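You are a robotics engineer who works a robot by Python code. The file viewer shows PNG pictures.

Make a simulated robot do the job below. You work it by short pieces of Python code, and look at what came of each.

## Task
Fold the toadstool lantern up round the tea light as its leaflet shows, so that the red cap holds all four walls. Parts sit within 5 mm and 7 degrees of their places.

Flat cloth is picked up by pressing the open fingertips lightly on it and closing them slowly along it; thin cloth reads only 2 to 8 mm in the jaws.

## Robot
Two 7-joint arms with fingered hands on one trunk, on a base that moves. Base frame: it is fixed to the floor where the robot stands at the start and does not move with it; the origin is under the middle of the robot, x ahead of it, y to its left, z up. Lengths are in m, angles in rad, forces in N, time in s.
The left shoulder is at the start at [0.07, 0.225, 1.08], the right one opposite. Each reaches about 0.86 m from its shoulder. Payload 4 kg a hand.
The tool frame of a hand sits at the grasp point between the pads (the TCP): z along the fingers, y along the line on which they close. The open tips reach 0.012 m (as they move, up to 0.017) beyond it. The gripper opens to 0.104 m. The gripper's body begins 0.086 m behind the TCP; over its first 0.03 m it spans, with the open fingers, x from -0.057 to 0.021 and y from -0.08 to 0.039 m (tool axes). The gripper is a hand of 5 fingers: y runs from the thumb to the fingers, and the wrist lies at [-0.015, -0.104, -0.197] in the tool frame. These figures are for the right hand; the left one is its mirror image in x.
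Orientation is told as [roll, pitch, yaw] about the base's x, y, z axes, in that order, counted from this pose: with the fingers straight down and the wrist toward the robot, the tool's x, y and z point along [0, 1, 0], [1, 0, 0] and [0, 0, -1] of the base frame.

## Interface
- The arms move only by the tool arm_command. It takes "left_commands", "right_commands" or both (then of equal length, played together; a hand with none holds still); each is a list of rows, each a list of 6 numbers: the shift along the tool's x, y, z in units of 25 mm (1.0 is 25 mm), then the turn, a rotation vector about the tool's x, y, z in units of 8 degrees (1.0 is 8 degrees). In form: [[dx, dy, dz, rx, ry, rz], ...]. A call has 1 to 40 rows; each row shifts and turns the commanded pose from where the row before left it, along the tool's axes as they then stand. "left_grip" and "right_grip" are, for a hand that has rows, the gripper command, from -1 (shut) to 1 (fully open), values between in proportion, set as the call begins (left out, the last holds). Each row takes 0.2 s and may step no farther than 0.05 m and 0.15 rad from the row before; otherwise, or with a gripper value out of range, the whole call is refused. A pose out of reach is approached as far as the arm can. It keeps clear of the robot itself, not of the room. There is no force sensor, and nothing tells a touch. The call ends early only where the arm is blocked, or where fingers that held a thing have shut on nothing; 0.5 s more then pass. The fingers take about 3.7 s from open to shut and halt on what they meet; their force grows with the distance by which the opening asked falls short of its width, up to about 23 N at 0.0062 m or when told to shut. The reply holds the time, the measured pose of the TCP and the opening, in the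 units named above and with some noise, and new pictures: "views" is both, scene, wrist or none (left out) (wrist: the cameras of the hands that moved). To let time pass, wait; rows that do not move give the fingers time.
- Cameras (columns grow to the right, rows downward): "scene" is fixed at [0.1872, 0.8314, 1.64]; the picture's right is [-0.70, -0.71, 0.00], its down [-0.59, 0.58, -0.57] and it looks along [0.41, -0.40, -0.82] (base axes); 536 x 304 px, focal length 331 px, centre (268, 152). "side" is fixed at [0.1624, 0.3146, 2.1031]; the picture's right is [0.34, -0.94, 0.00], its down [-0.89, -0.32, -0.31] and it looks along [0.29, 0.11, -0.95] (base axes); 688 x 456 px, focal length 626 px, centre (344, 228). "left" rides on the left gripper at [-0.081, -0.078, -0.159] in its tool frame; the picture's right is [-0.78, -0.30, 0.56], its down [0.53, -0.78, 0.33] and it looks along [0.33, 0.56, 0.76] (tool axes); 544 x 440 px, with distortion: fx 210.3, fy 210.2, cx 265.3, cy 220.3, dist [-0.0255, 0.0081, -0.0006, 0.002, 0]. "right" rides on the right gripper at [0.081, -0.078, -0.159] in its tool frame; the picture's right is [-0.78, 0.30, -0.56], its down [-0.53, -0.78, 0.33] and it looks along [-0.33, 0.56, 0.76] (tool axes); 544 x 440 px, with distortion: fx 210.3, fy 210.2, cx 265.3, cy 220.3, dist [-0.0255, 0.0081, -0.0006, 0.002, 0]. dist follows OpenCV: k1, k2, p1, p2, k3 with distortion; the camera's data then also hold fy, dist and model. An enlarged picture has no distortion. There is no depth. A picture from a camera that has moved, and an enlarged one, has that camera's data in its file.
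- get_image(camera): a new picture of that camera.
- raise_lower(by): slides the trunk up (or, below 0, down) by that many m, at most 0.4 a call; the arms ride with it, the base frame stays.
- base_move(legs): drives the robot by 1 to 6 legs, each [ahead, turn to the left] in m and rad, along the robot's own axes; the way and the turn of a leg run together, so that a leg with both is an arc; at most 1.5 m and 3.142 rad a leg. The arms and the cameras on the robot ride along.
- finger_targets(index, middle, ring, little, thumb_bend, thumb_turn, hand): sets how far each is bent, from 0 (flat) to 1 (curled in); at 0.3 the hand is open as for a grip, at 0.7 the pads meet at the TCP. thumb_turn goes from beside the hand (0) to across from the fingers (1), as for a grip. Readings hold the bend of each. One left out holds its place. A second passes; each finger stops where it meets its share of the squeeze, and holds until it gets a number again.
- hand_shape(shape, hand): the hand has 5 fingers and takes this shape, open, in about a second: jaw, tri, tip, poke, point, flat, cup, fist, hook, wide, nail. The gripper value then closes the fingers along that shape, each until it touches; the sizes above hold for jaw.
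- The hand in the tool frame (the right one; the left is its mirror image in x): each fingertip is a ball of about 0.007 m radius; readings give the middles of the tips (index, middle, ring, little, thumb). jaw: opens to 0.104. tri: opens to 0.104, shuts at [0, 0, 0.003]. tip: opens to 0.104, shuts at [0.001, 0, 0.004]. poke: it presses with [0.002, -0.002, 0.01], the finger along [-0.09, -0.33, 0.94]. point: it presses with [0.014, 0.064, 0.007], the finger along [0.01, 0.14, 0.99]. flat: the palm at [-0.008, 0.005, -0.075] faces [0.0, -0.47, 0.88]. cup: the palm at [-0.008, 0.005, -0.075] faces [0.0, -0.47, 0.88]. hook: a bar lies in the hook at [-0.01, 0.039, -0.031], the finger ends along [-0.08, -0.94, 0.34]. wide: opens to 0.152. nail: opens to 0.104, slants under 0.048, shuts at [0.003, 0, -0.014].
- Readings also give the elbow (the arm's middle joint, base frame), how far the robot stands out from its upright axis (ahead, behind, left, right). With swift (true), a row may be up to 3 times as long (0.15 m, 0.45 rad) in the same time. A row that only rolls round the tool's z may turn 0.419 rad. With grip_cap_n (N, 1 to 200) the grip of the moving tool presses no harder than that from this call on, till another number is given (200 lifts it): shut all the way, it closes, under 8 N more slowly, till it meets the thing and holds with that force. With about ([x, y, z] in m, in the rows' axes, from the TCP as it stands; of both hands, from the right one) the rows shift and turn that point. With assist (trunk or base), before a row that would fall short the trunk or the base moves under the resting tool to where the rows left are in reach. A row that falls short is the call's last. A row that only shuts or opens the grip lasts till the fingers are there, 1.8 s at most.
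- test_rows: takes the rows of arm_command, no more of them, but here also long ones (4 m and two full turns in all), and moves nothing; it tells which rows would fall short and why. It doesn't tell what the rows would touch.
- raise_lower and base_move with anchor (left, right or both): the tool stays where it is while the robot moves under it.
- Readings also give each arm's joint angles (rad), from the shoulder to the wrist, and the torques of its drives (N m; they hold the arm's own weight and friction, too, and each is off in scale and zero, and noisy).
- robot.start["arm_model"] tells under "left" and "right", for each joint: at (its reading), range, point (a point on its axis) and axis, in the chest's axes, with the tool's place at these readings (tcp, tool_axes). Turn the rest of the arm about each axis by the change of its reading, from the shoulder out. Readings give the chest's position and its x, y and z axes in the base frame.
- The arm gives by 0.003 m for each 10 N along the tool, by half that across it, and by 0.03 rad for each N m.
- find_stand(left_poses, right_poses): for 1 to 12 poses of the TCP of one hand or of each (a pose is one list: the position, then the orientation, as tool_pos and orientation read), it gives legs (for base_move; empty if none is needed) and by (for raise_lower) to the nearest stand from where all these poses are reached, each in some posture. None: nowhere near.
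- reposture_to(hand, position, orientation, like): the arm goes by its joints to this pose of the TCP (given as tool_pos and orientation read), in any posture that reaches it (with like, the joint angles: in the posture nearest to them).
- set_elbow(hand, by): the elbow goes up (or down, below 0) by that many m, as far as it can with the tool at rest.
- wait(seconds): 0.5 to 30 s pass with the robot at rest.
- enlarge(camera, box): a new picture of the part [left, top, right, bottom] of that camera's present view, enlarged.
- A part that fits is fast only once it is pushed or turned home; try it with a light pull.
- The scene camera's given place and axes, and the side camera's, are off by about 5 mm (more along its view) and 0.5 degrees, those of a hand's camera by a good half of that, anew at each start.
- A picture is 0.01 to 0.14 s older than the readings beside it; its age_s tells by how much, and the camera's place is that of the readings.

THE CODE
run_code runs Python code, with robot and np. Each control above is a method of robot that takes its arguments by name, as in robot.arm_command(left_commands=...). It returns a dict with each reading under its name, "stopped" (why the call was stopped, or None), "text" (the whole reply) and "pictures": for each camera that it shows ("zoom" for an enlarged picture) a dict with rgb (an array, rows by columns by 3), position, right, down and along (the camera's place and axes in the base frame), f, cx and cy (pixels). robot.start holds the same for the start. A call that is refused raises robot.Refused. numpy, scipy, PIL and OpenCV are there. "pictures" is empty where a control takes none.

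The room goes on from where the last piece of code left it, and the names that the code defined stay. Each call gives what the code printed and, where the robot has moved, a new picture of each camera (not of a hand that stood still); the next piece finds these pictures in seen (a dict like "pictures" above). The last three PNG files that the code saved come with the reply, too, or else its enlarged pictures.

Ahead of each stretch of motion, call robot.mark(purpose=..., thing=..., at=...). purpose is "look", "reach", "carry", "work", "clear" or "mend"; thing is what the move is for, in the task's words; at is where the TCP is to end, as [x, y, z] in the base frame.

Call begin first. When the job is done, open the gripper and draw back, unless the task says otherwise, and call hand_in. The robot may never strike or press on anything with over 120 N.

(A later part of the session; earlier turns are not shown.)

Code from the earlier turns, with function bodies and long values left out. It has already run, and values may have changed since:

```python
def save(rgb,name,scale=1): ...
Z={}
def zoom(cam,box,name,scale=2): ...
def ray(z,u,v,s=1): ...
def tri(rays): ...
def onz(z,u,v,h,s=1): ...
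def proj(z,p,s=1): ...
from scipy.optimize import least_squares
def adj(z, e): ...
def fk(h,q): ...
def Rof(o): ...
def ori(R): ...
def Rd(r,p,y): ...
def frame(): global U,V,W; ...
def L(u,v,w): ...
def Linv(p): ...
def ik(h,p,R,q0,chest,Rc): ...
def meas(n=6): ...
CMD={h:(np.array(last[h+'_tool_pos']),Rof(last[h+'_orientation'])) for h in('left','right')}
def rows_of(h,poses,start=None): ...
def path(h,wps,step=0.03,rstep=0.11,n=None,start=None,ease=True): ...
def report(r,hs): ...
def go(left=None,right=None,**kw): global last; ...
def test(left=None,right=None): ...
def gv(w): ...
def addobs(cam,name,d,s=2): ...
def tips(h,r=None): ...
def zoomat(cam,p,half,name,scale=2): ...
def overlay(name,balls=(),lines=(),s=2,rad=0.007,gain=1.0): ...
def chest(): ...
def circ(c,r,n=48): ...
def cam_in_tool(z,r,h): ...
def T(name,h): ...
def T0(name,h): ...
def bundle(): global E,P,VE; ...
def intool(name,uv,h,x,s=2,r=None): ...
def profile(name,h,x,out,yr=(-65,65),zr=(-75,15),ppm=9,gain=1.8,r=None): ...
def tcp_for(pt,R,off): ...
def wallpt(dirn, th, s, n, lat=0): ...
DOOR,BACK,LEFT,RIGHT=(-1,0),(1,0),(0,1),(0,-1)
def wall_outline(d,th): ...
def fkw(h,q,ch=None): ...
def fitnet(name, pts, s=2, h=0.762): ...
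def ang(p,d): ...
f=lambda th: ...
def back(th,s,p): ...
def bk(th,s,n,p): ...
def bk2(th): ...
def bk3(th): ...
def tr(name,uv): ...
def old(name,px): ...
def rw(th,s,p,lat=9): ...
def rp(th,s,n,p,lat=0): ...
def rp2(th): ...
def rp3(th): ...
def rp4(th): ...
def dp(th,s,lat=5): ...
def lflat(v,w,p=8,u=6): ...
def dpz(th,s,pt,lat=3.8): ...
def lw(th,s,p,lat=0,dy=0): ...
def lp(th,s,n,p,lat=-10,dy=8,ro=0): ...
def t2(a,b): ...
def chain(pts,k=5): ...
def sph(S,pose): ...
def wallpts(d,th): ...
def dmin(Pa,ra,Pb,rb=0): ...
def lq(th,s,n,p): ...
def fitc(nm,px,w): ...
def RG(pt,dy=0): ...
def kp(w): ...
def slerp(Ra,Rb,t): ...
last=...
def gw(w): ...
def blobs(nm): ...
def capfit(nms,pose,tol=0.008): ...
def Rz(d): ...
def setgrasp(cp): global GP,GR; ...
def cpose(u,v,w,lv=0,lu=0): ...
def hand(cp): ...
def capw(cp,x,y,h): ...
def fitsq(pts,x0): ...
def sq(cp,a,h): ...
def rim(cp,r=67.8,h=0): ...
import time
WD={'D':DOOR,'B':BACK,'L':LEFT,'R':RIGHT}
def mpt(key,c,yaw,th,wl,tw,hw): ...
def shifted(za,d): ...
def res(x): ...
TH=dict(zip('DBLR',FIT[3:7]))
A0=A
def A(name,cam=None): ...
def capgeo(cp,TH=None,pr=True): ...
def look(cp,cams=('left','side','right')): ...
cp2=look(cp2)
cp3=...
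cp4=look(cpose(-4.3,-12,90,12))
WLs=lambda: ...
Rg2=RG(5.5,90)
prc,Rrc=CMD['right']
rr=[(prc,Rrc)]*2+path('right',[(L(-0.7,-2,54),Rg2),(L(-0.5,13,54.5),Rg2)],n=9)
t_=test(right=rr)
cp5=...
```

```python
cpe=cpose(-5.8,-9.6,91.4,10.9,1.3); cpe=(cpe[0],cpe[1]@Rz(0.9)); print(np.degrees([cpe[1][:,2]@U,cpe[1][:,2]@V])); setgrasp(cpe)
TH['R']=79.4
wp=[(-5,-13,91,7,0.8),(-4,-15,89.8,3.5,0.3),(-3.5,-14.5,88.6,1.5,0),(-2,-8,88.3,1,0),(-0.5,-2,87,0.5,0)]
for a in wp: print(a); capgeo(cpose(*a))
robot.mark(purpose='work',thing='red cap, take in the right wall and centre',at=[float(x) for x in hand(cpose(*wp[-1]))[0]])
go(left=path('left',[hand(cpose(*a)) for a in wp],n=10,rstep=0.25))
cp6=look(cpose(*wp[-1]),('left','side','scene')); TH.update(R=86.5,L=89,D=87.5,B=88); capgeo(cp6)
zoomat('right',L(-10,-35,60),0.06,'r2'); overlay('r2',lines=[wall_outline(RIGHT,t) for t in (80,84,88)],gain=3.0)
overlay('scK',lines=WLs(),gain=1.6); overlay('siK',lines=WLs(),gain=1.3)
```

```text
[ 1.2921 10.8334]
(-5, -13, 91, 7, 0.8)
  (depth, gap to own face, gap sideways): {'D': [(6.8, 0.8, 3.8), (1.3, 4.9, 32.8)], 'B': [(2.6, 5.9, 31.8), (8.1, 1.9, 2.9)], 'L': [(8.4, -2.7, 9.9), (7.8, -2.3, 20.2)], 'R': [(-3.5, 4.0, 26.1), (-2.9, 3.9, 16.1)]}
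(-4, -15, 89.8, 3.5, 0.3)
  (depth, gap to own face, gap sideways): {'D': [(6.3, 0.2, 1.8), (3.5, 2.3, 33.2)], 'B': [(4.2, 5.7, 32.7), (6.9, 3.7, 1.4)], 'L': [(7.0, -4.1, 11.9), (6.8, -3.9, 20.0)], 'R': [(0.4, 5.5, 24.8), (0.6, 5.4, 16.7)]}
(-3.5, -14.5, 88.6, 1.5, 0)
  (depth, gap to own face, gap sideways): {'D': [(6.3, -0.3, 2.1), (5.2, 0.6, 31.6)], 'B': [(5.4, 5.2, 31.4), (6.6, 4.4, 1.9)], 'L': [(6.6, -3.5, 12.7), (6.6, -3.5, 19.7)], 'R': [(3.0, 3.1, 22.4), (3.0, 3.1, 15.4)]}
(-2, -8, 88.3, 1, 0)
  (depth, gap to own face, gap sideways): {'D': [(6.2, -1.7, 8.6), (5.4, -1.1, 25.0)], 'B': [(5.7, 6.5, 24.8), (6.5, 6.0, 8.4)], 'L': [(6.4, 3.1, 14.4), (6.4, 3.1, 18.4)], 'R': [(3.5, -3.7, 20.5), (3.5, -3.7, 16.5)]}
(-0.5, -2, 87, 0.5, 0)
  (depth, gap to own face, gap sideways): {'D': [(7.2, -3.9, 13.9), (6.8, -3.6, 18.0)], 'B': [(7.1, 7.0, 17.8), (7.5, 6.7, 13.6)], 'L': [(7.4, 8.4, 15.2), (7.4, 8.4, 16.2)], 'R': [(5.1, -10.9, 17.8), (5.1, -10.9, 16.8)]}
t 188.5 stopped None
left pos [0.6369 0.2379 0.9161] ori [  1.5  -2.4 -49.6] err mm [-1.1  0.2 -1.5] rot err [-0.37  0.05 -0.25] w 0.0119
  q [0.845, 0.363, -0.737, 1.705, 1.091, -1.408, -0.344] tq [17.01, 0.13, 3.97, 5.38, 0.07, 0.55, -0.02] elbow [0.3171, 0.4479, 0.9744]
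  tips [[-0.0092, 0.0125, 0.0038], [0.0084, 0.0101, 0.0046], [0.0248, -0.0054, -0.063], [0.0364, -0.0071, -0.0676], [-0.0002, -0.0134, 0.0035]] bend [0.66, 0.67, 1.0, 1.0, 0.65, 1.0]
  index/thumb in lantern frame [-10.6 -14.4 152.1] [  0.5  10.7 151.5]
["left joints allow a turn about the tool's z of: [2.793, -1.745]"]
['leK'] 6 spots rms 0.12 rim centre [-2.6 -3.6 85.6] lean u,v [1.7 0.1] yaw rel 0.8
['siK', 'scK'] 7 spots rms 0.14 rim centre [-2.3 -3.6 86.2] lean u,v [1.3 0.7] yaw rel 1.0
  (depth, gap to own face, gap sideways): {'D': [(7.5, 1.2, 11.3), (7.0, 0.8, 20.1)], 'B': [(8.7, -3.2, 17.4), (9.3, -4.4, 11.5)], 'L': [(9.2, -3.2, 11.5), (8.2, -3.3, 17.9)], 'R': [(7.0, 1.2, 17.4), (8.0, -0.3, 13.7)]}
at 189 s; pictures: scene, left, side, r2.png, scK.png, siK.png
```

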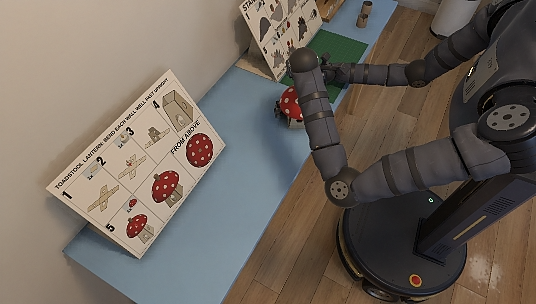

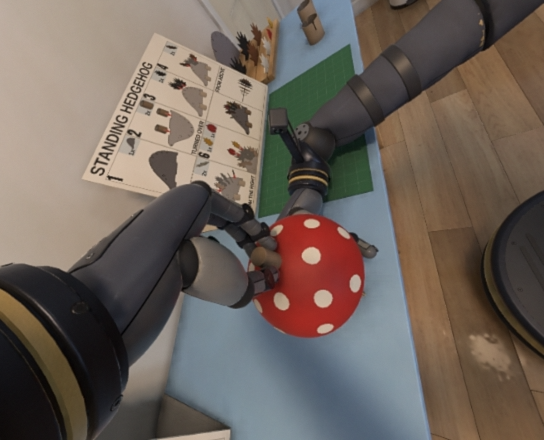

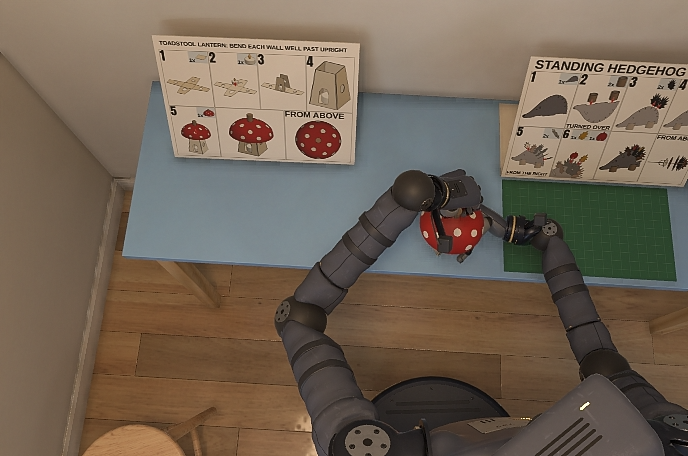

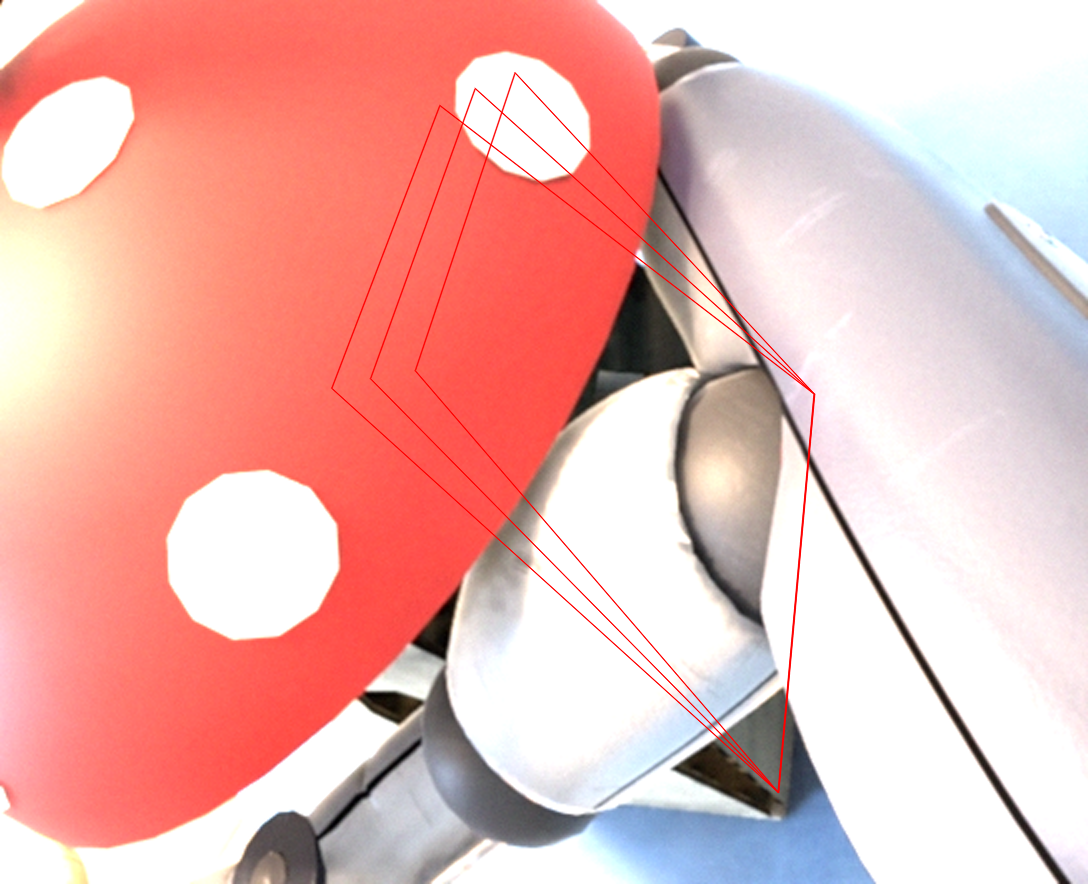

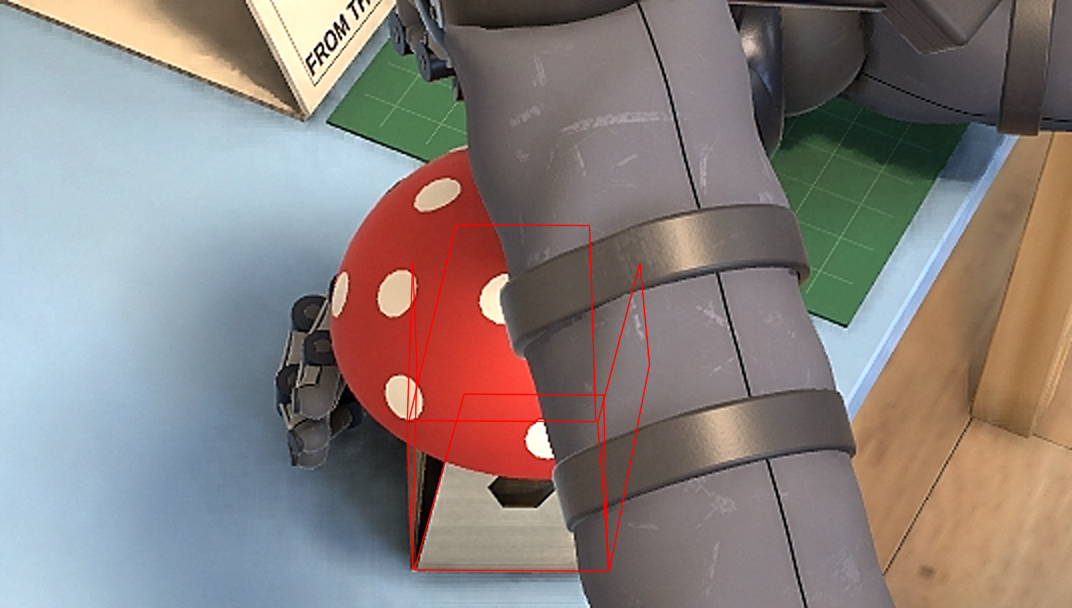

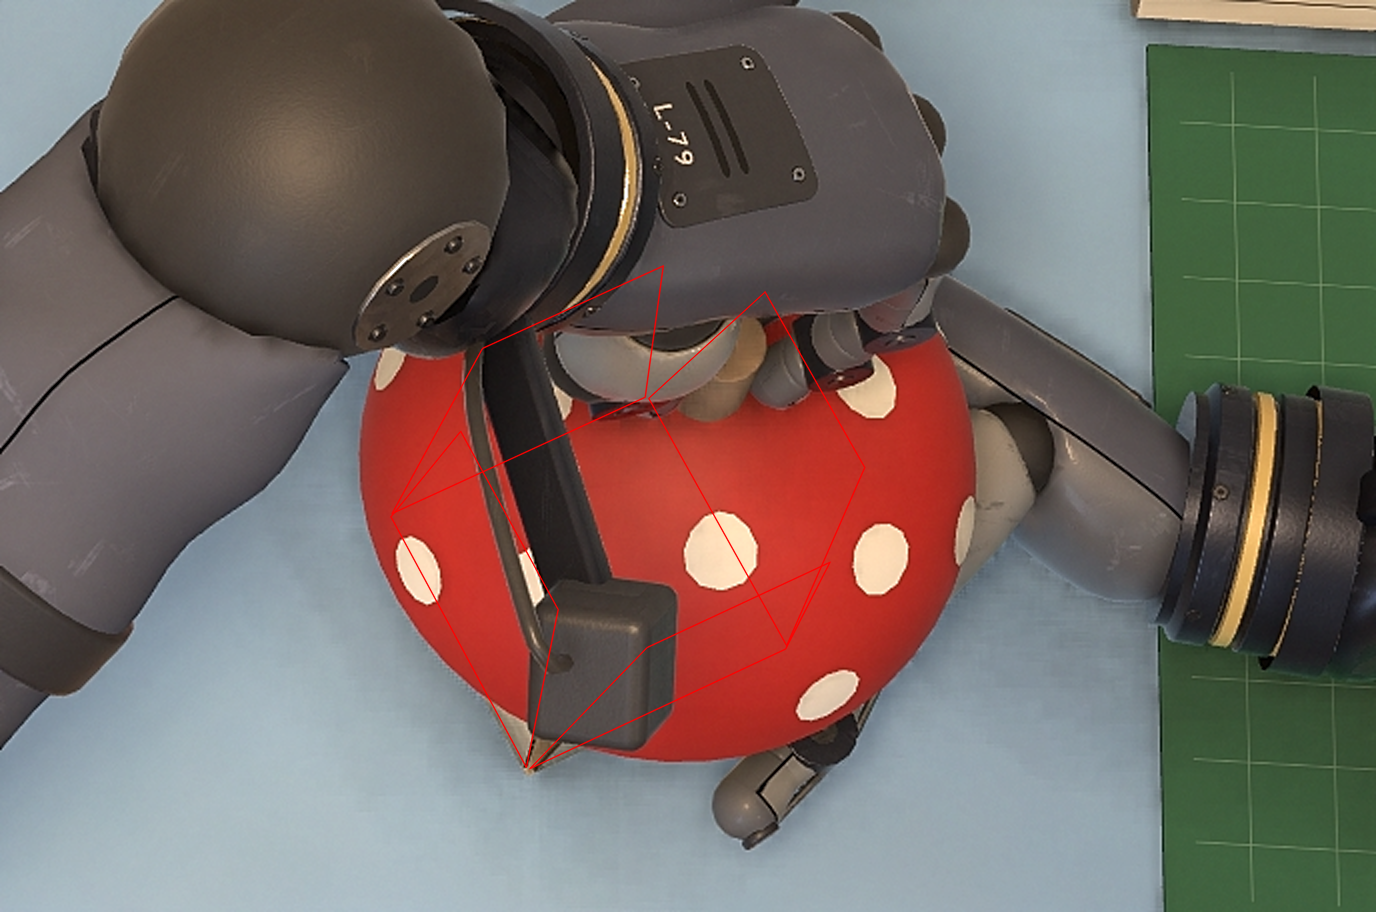

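```python
rr=path('right',[(L(-1,-10,54),Rg2),(L(-3,-80,55),Rg2)],n=8)
t_=test(right=rr)
if 'every row is in reach' in t_['text']:
    robot.mark(purpose='clear',thing='lantern walls',at=[float(x) for x in rr[-1][0]])
    go(right=rr); time.sleep(0.5)
    cp7=look(cp6,('left','side','scene')); TH.update(R=86.3,L=91,D=87,B=90.3); capgeo(cp7)
    zoomat('right',L(0,-15,55),0.085,'r2'); overlay('r2',lines=WLs(),gain=2.2)
    overlay('scK',lines=WLs(),gain=1.6); overlay('siK',lines=WLs(),gain=1.3)
```

```text
8 rows: every row is in reach
right fingertips at the last pose, as now bent (base frame): [[0.743, 0.228, 0.822], [0.744, 0.228, 0.805], [0.748, 0.225, 0.79], [0.761, 0.207, 0.775], [0.642, 0.125, 0.817]]
t 190.6 stopped None
right pos [0.6909 0.1827 0.8154] ori [84.7  0.3 44.9] err mm [ 0.9  1.3 -0.1] rot err [-0.11  0.37 -0.19] w 0.1306
  q [0.518, 0.187, -0.202, 0.88, 1.81, -1.293, -0.234] tq [16.29, -1.82, 1.85, 4.82, 0.59, 0.15, -0.04] elbow [0.4791, -0.1466, 0.8984]
  tips [[0.0056, 0.0712, -0.006], [-0.0109, 0.0718, -0.0042], [-0.0269, 0.0722, -0.0086], [-0.0424, 0.0689, -0.0289], [0.0, -0.0731, -0.0058]] bend [0.23, 0.23, 0.22, 0.13, 0.0, 1.0]
  index/thumb in lantern frame [ 69.8 -85.4  60.6] [-74.6 -85.3  55.9]
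["right joints allow a turn about the tool's z of: [1.92, -0.349]"]
['leK'] 6 spots rms 0.12 rim centre [-1.5 -3.  85.5] lean u,v [1.2 0. ] yaw rel 0.5
['siK', 'scK'] 7 spots rms 0.16 rim centre [-1.2 -3.2 86.6] lean u,v [0.6 0.6] yaw rel 0.7
  (depth, gap to own face, gap sideways): {'D': [(7.4, -0.7, 12.1), (6.9, -0.9, 19.6)], 'B': [(7.8, 2.2, 17.9), (8.3, 1.3, 12.3)], 'L': [(8.3, 1.0, 13.4), (7.9, 0.8, 16.8)], 'R': [(6.8, 0.5, 16.7), (7.3, -0.4, 15.1)]}
at 191 s; pictures: scene, right, side, r2.png, scK.png, siK.png
```

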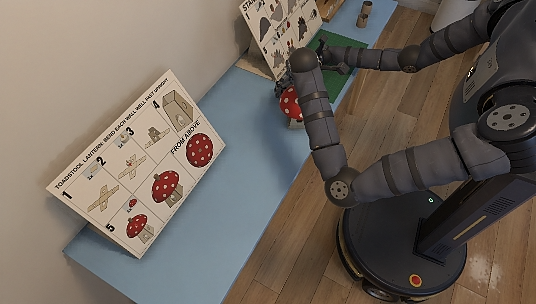

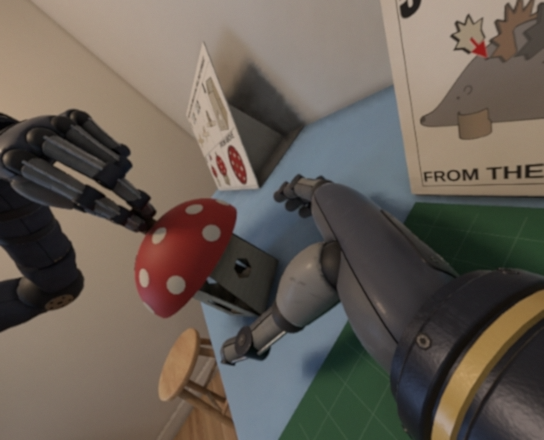

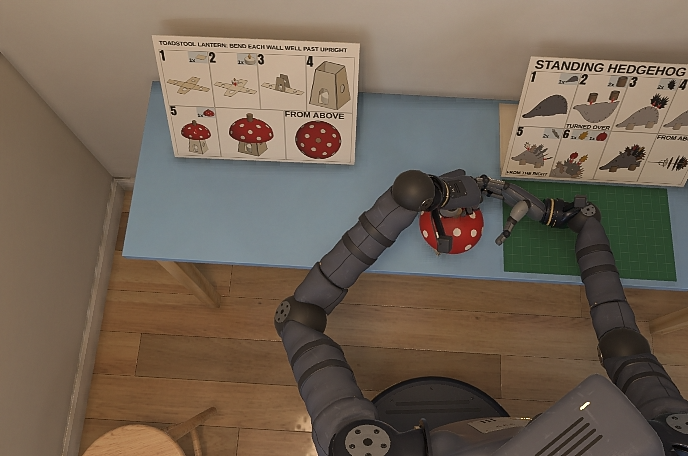

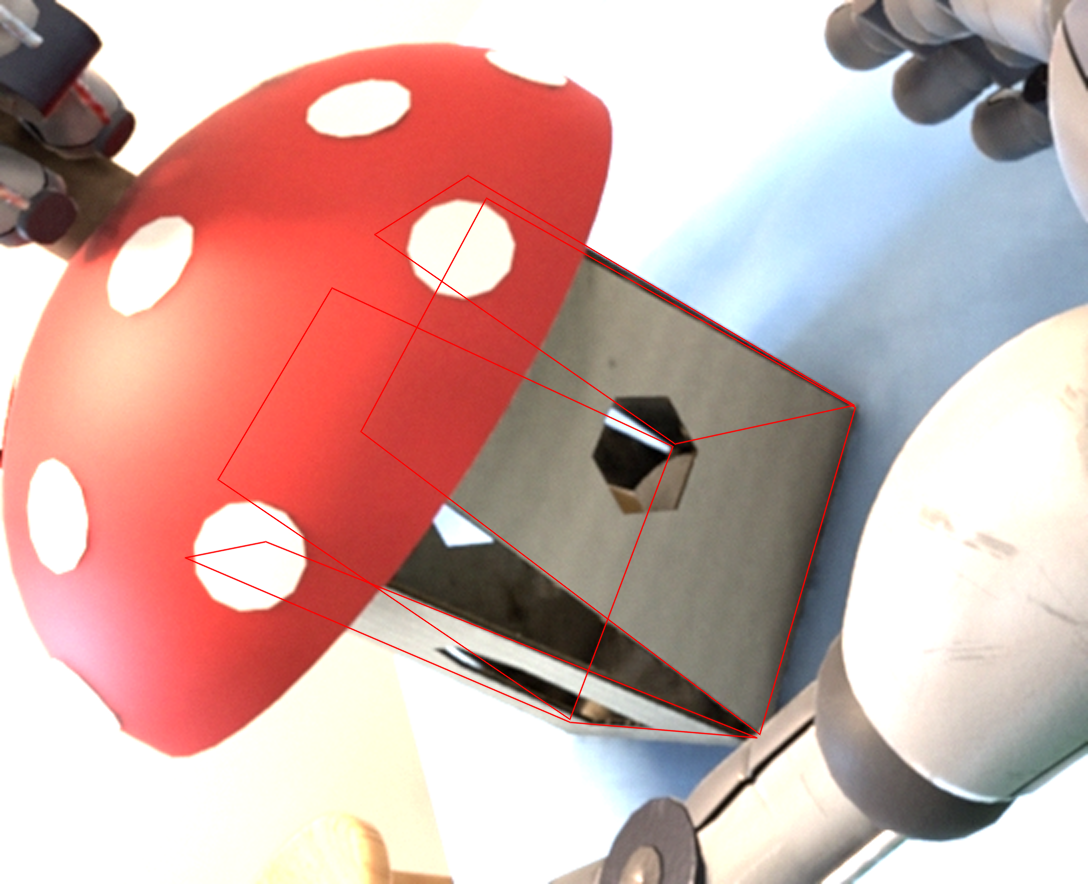

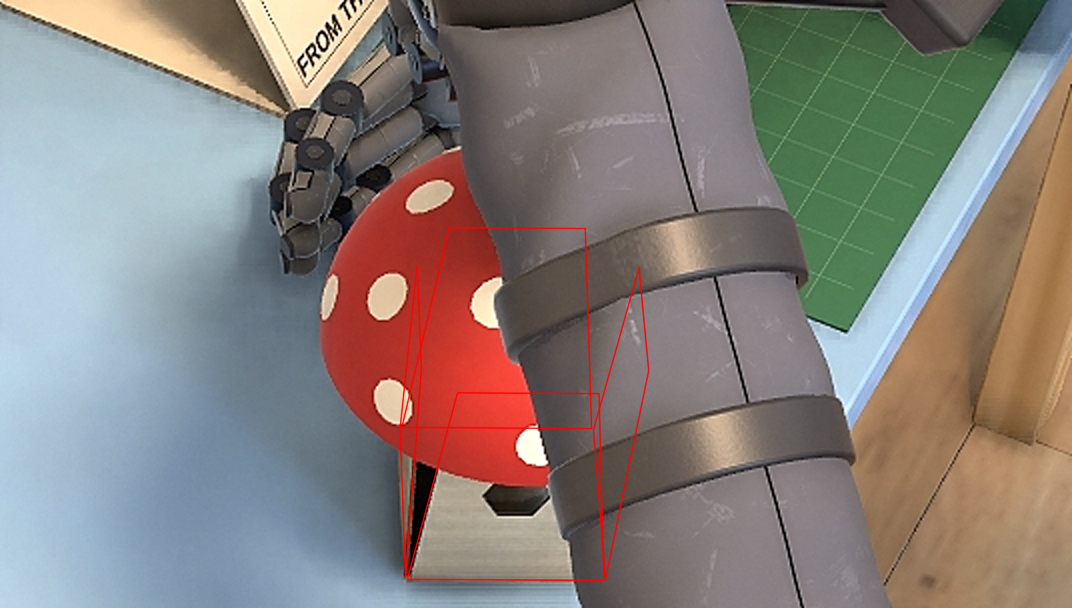

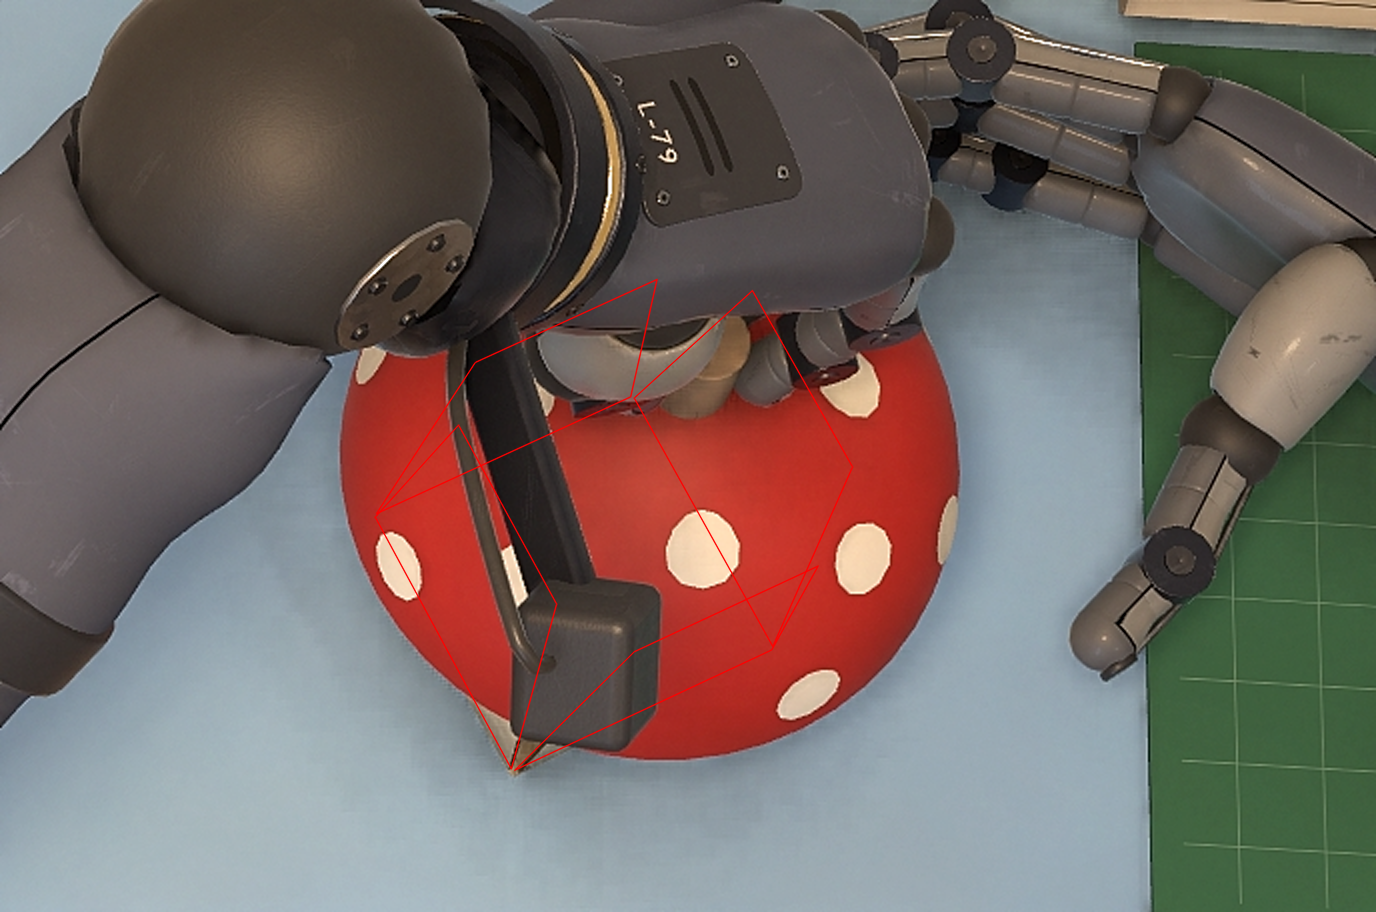

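```python
cpe=cpose(-1.3,-3.1,86.2,0.4,0.8); cpe=(cpe[0],cpe[1]@Rz(0.6)); setgrasp(cpe)
robot.mark(purpose='work',thing='red cap, press down on the walls',at=[float(x) for x in hand(cpose(0,0,66))[0]])
go(left=path('left',[hand(cpose(-0.5,-0.5,81)),hand(cpose(-0.4,0,70))],n=8))
tq70=np.array(last['left_joint torques'])
cp8=look(cpose(0,0,70),('left','side','scene')); TH.update(R=95.5,L=95.5,D=95.5,B=95.5); capgeo(cp8)
zoomat('right',L(0,-15,55),0.085,'r2'); overlay('r2',lines=WLs(),gain=2.2)
overlay('scK',lines=WLs(),gain=1.6); overlay('leK',lines=WLs(),gain=1.3)
```

```text
t 192.7 stopped None
left pos [0.6356 0.2402 0.9019] ori [  2.3  -1.9 -50.1] err mm [-0.5  0.7  0.5] rot err [-0.31  0.06 -0.13] w 0.0106
  q [0.82, 0.374, -0.75, 1.705, 1.073, -1.386, -0.368] tq [16.14, 0.69, 4.34, 5.67, 0.05, 0.62, 0.11] elbow [0.3111, 0.4497, 0.9685]
  tips [[-0.0088, 0.0123, 0.0032], [0.0084, 0.0101, 0.0046], [0.0248, -0.0054, -0.063], [0.0364, -0.0075, -0.068], [0.0006, -0.0149, 0.003]] bend [0.66, 0.67, 1.0, 1.0, 0.65, 1.0]
  index/thumb in lantern frame [ -9.5 -11.5 138.2] [  2.3  14.7 137.9]
["left joints allow a turn about the tool's z of: [2.793, -1.745]"]
['leK'] 6 spots rms 0.12 rim centre [ 0.6  1.  69.4] lean u,v [-0.2 -0.3] yaw rel -1.0
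['siK', 'scK'] 7 spots rms 0.14 rim centre [ 0.7  0.5 70.1] lean u,v [-0.8  0.4] yaw rel -0.6
  (depth, gap to own face, gap sideways): {'D': [(24.4, -1.3, 4.1), (24.0, -0.6, 2.3)], 'B': [(23.4, 0.2, 3.4), (23.7, 0.4, 4.0)], 'L': [(23.7, 0.2, 4.2), (24.3, 0.3, 2.4)], 'R': [(24.0, -1.4, 3.3), (23.4, -0.4, 3.8)]}
at 193 s; pictures: scene, left, side, r2.png, scK.png, leK.png
```

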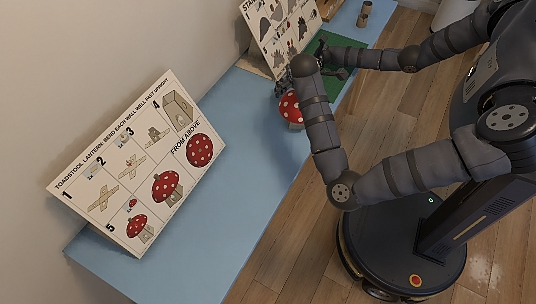

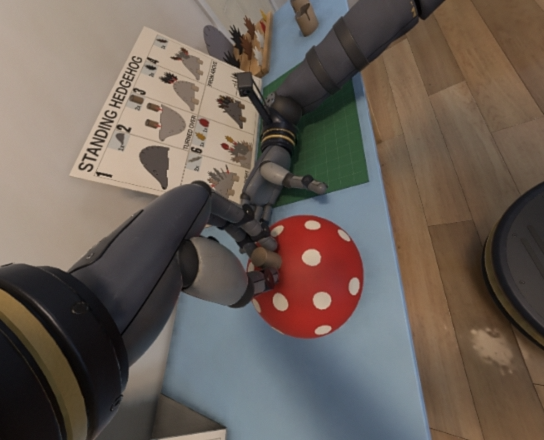

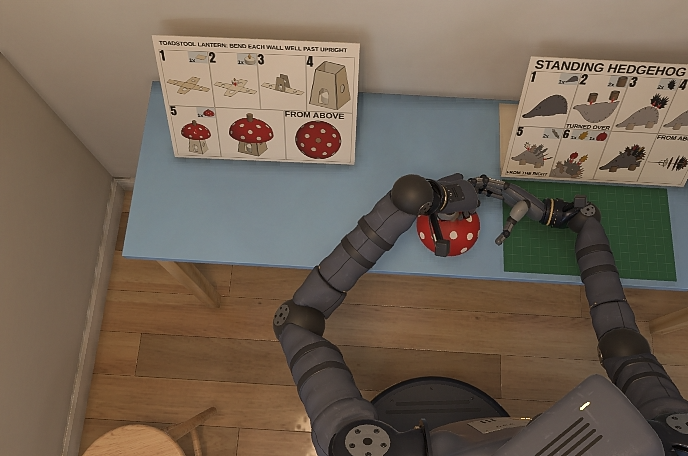

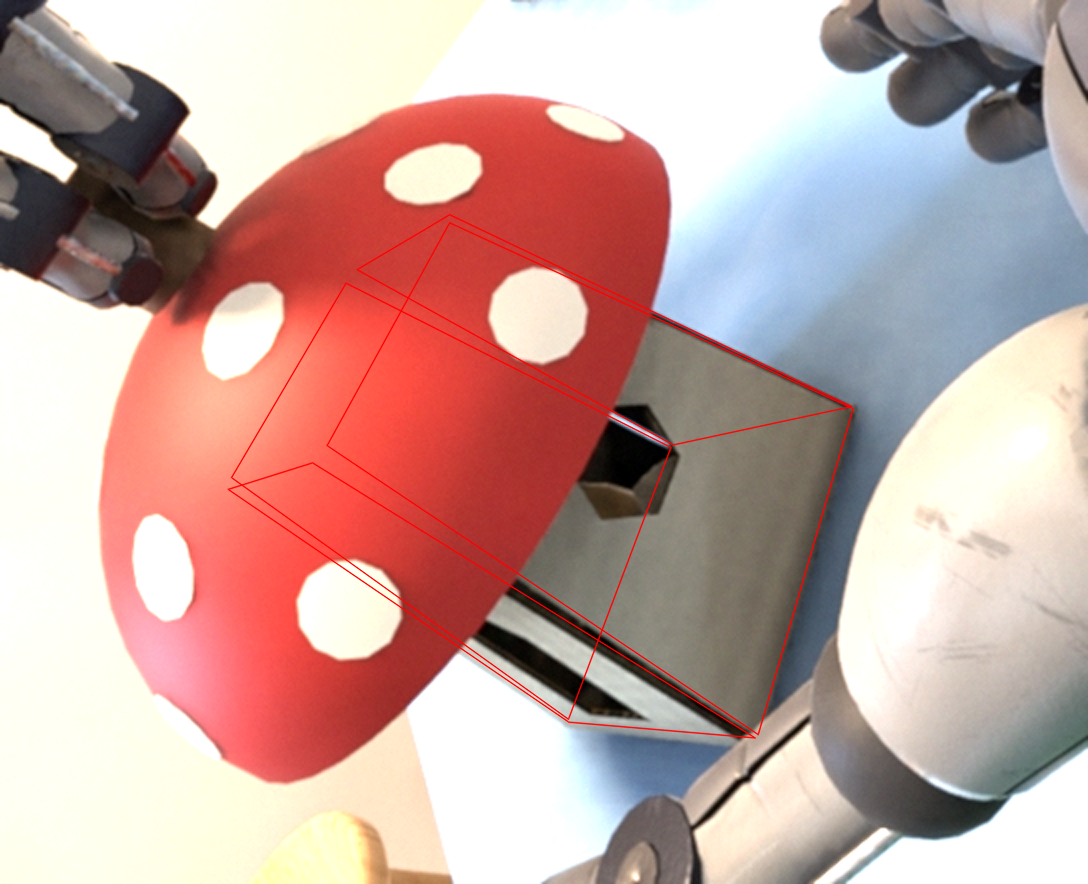

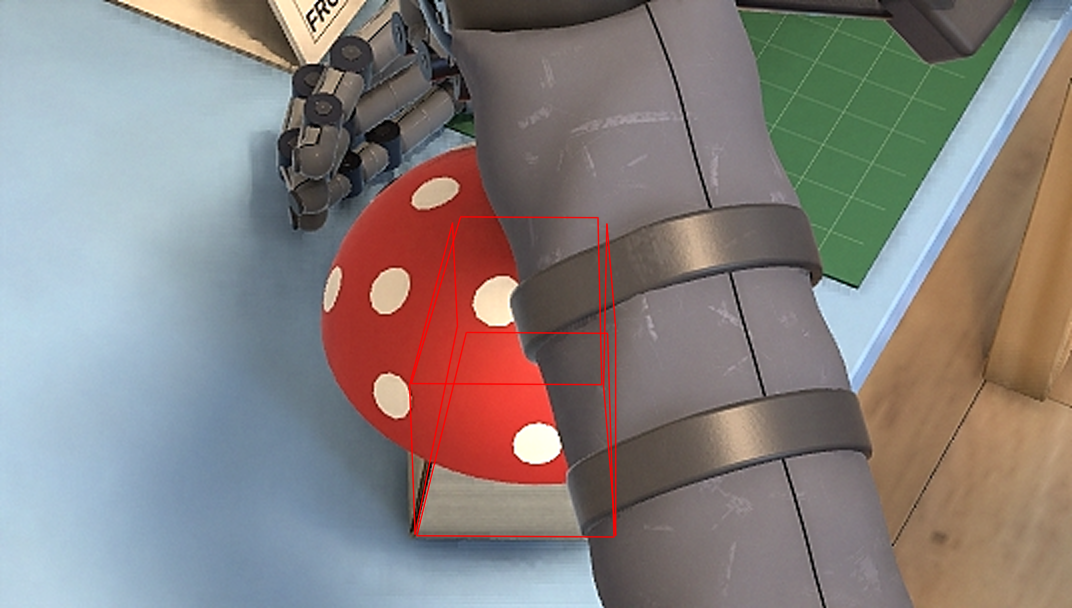

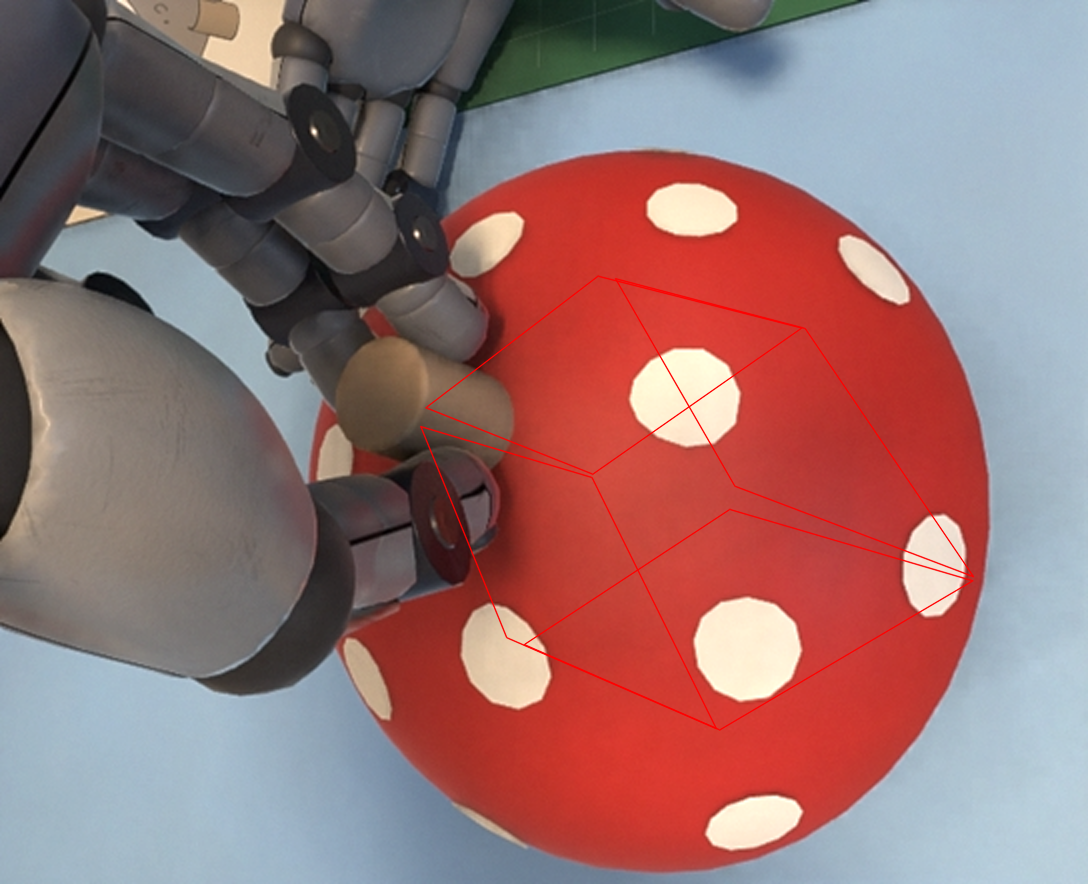

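```python
go(left=path('left',[hand(cpose(-0.7,-0.3,62.5,0,0.3))],n=5))
print('dtq',np.array(last['left_joint torques'])-tq70)
cp9=look(cpose(0,0,66),('left','side','scene')); TH.update(R=96.8,L=96.8,D=96.8,B=96.8); capgeo(cp9)
zoomat('right',L(0,-15,55),0.085,'r2'); overlay('r2',gain=2.2)
overlay('scK',gain=1.6); overlay('leK',gain=1.3)
```

```text
t 194.2 stopped None
left pos [0.6365 0.2403 0.8969] ori [  2.5  -2.1 -50.1] err mm [0.1 1.  3. ] rot err [-0.12 -0.4  -0.07] w 0.0124
  q [0.81, 0.375, -0.752, 1.702, 1.07, -1.372, -0.377] tq [13.58, 0.02, 2.65, 4.56, -0.28, 0.24, -0.01] elbow [0.3097, 0.4486, 0.969]
  tips [[-0.0088, 0.0123, 0.0032], [0.0098, 0.0114, 0.0039], [0.0247, -0.0056, -0.0653], [0.0372, -0.0055, -0.0701], [0.0004, -0.0133, 0.0029]] bend [0.66, 0.68, 1.0, 1.0, 0.64, 1.0]
  index/thumb in lantern frame [ -8.8 -12.1 133.3] [  2.7  12.6 133. ]
["left joints allow a turn about the tool's z of: [2.793, -1.745]"]
dtq [-2.56 -0.67 -1.69 -1.11 -0.33 -0.38 -0.12]
['leK'] 6 spots rms 0.12 rim centre [-0.8  0.2 65.2] lean u,v [0.7 0.2] yaw rel -0.1
['siK', 'scK'] 7 spots rms 0.15 rim centre [-0.4  0.3 67.2] lean u,v [0.3 0.8] yaw rel 0.1
  (depth, gap to own face, gap sideways): {'D': [(26.7, 0.6, 2.4), (26.1, 0.5, 1.2)], 'B': [(26.3, -0.0, 1.1), (26.9, -0.1, 2.6)], 'L': [(26.9, 0.9, 1.5), (26.7, 0.8, 2.2)], 'R': [(26.1, -0.4, 2.1), (26.3, -0.5, 1.6)]}
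at 194 s; pictures: scene, left, side, r2.png, scK.png, leK.png
```

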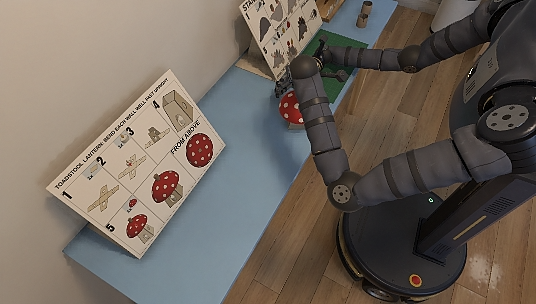

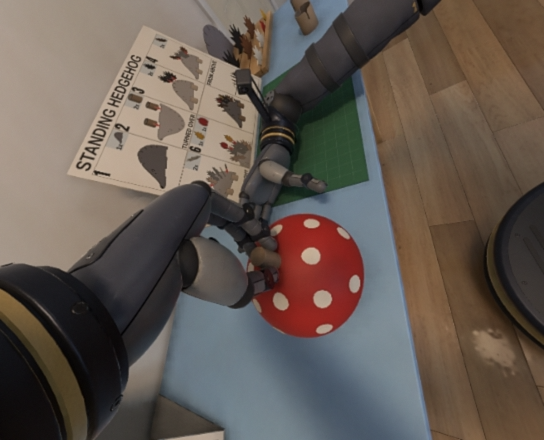

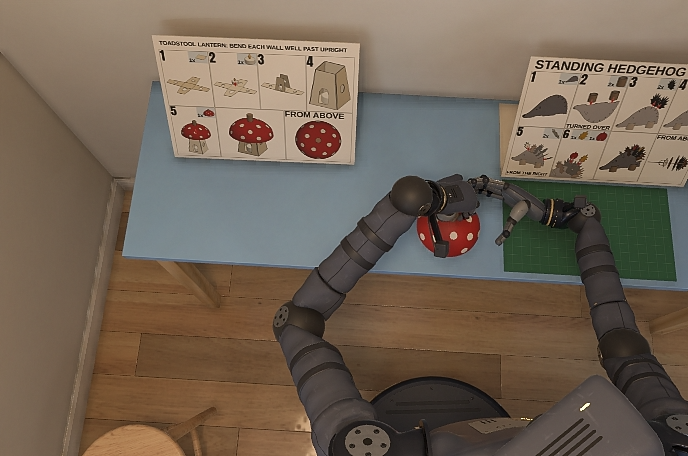

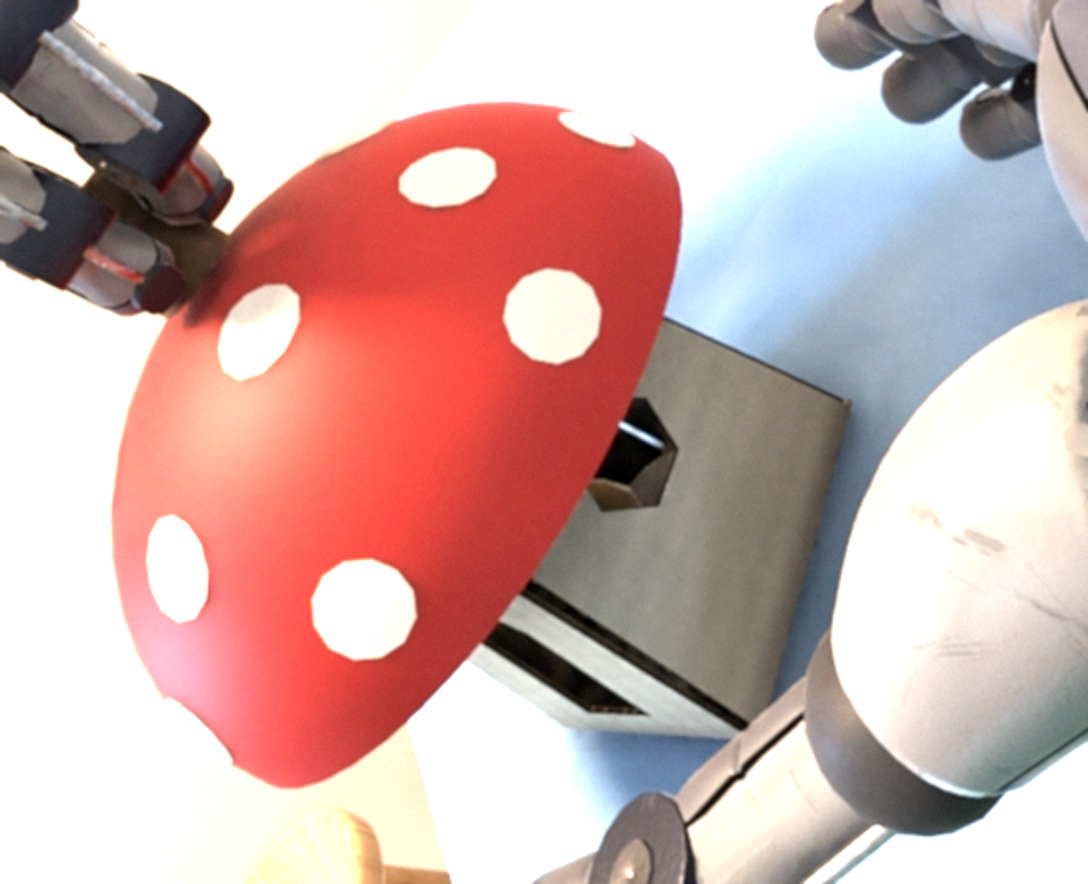

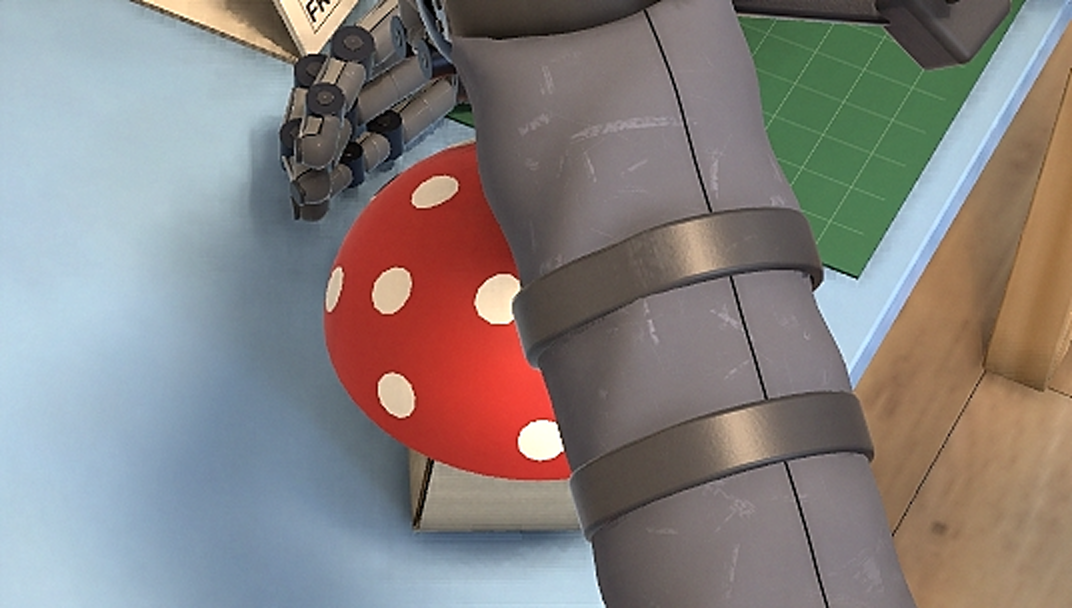

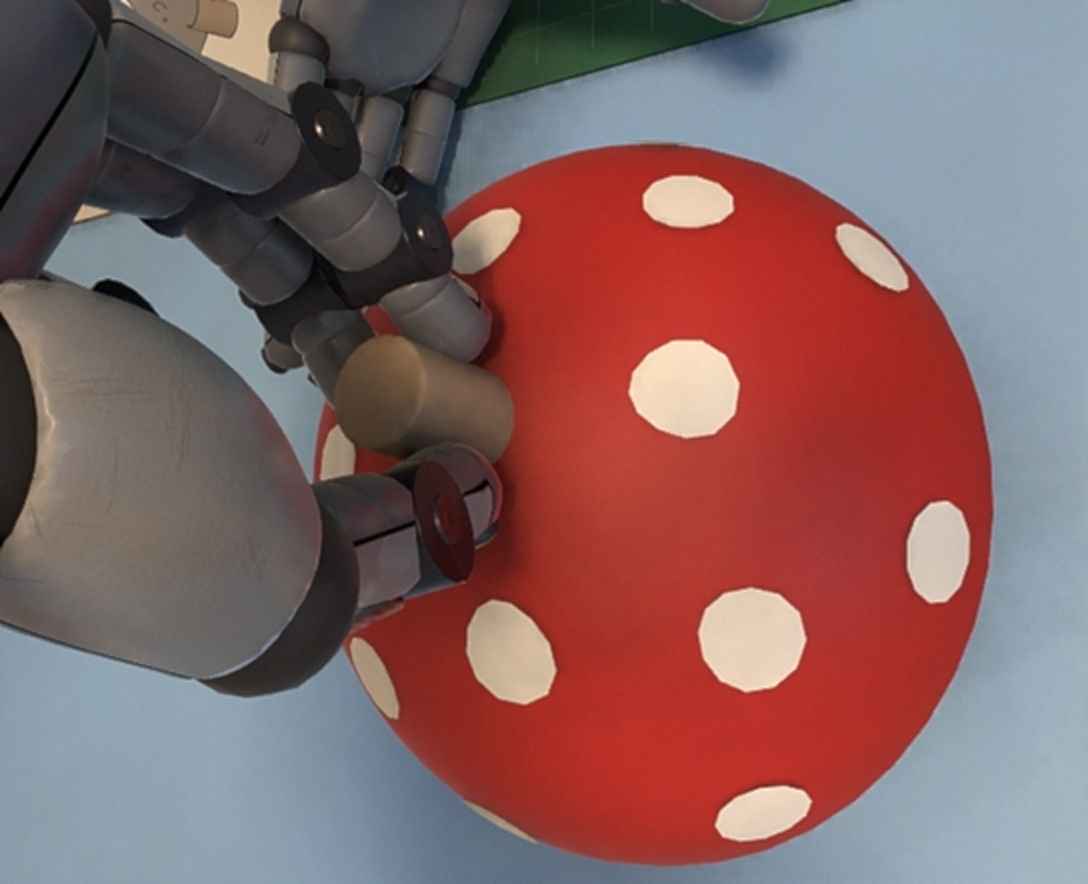

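```python
zu=A0('under'); 
for nm,q in (('corner',(24.4,24.4,26.9)),('along ceiling',(24.4,4.4,26.9)),('up a socket',(24.4,24.4,36.9))): print(nm,np.round(proj(zu,capw(cp2,*q),2)))
print('seen: corner (443,405), edge runs to (432,357)')
z_=zoom('side',[200,105,300,165],'lf2',2); Z['lf2']['cam']='side'; overlay('lf2',gain=1.35)
```

```text
corner [450. 410.]
along ceiling [436. 358.]
up a socket [404. 386.]
seen: corner (443,405), edge runs to (432,357)
at 194 s; pictures: lf2.png
```

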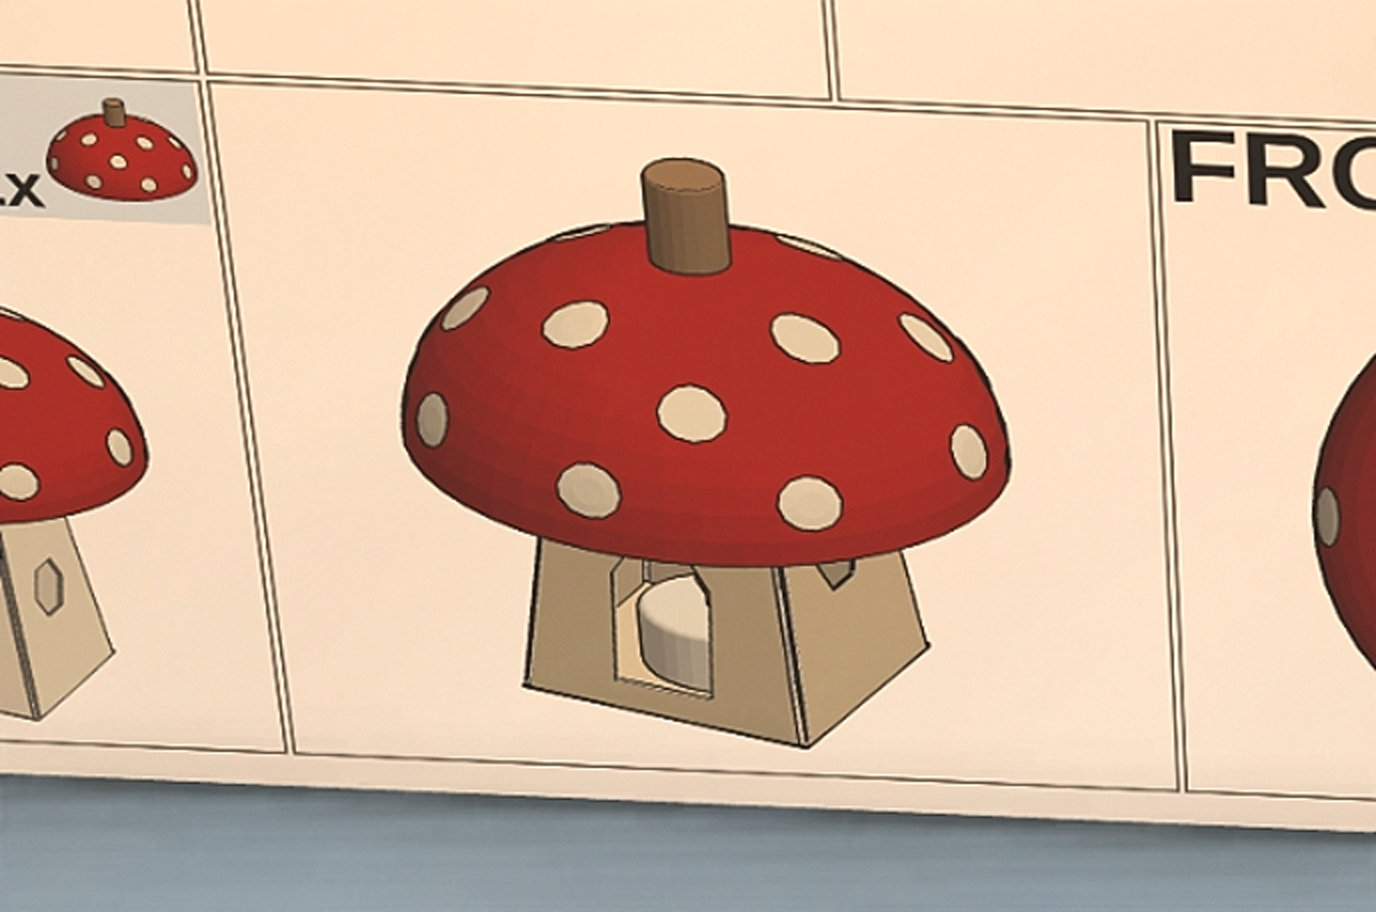

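```python
pol=lambda r,a,h:[r*np.cos(np.radians(a)),r*np.sin(np.radians(a)),h]
C3=np.array([pol(51.05,202.5,37),pol(35.7,157.5,47.9),pol(35.7,247.5,47.9),pol(51.05,112.5,37),pol(51.05,292.5,37),pol(64.8,135,16.75),pol(64.8,180,16.75),pol(64.8,225,16.75),pol(64.8,270,16.75),[0,0,79.5]])
F3=np.array([[-35.2,35.2,0],[-35.2,-35.2,0],[35.2,-35.2,0]])
px=np.array([(692,412),(575,324),(805,338),(465,309),(926,337),(432,420),(589,490),(810,503),(969,451),(684,174),(524,686),(806,748),(930,646)],float)
def f_(x):
    X=np.c_[np.vstack([C3+[0,0,x[11]],F3])/100,np.ones(13)]; Pm=np.r_[x[:11],1].reshape(3,4); y=X@Pm.T; return (y[:,:2]/y[:,2:]-px).ravel()
X=np.c_[np.vstack([C3+[0,0,60],F3])/100,np.ones(13)]; a0=np.linalg.lstsq(X,px,rcond=None)[0].T
so=least_squares(f_,np.r_[a0.ravel(),0,0,0,60]); print('cap height in the leaflet',so.x[11].round(1),'rms px',np.sqrt((so.fun**2).mean()).round(2))
```

```text
cap height in the leaflet 65.8 rms px 0.69
at 194 s; pictures: none, as the robot has not moved
```

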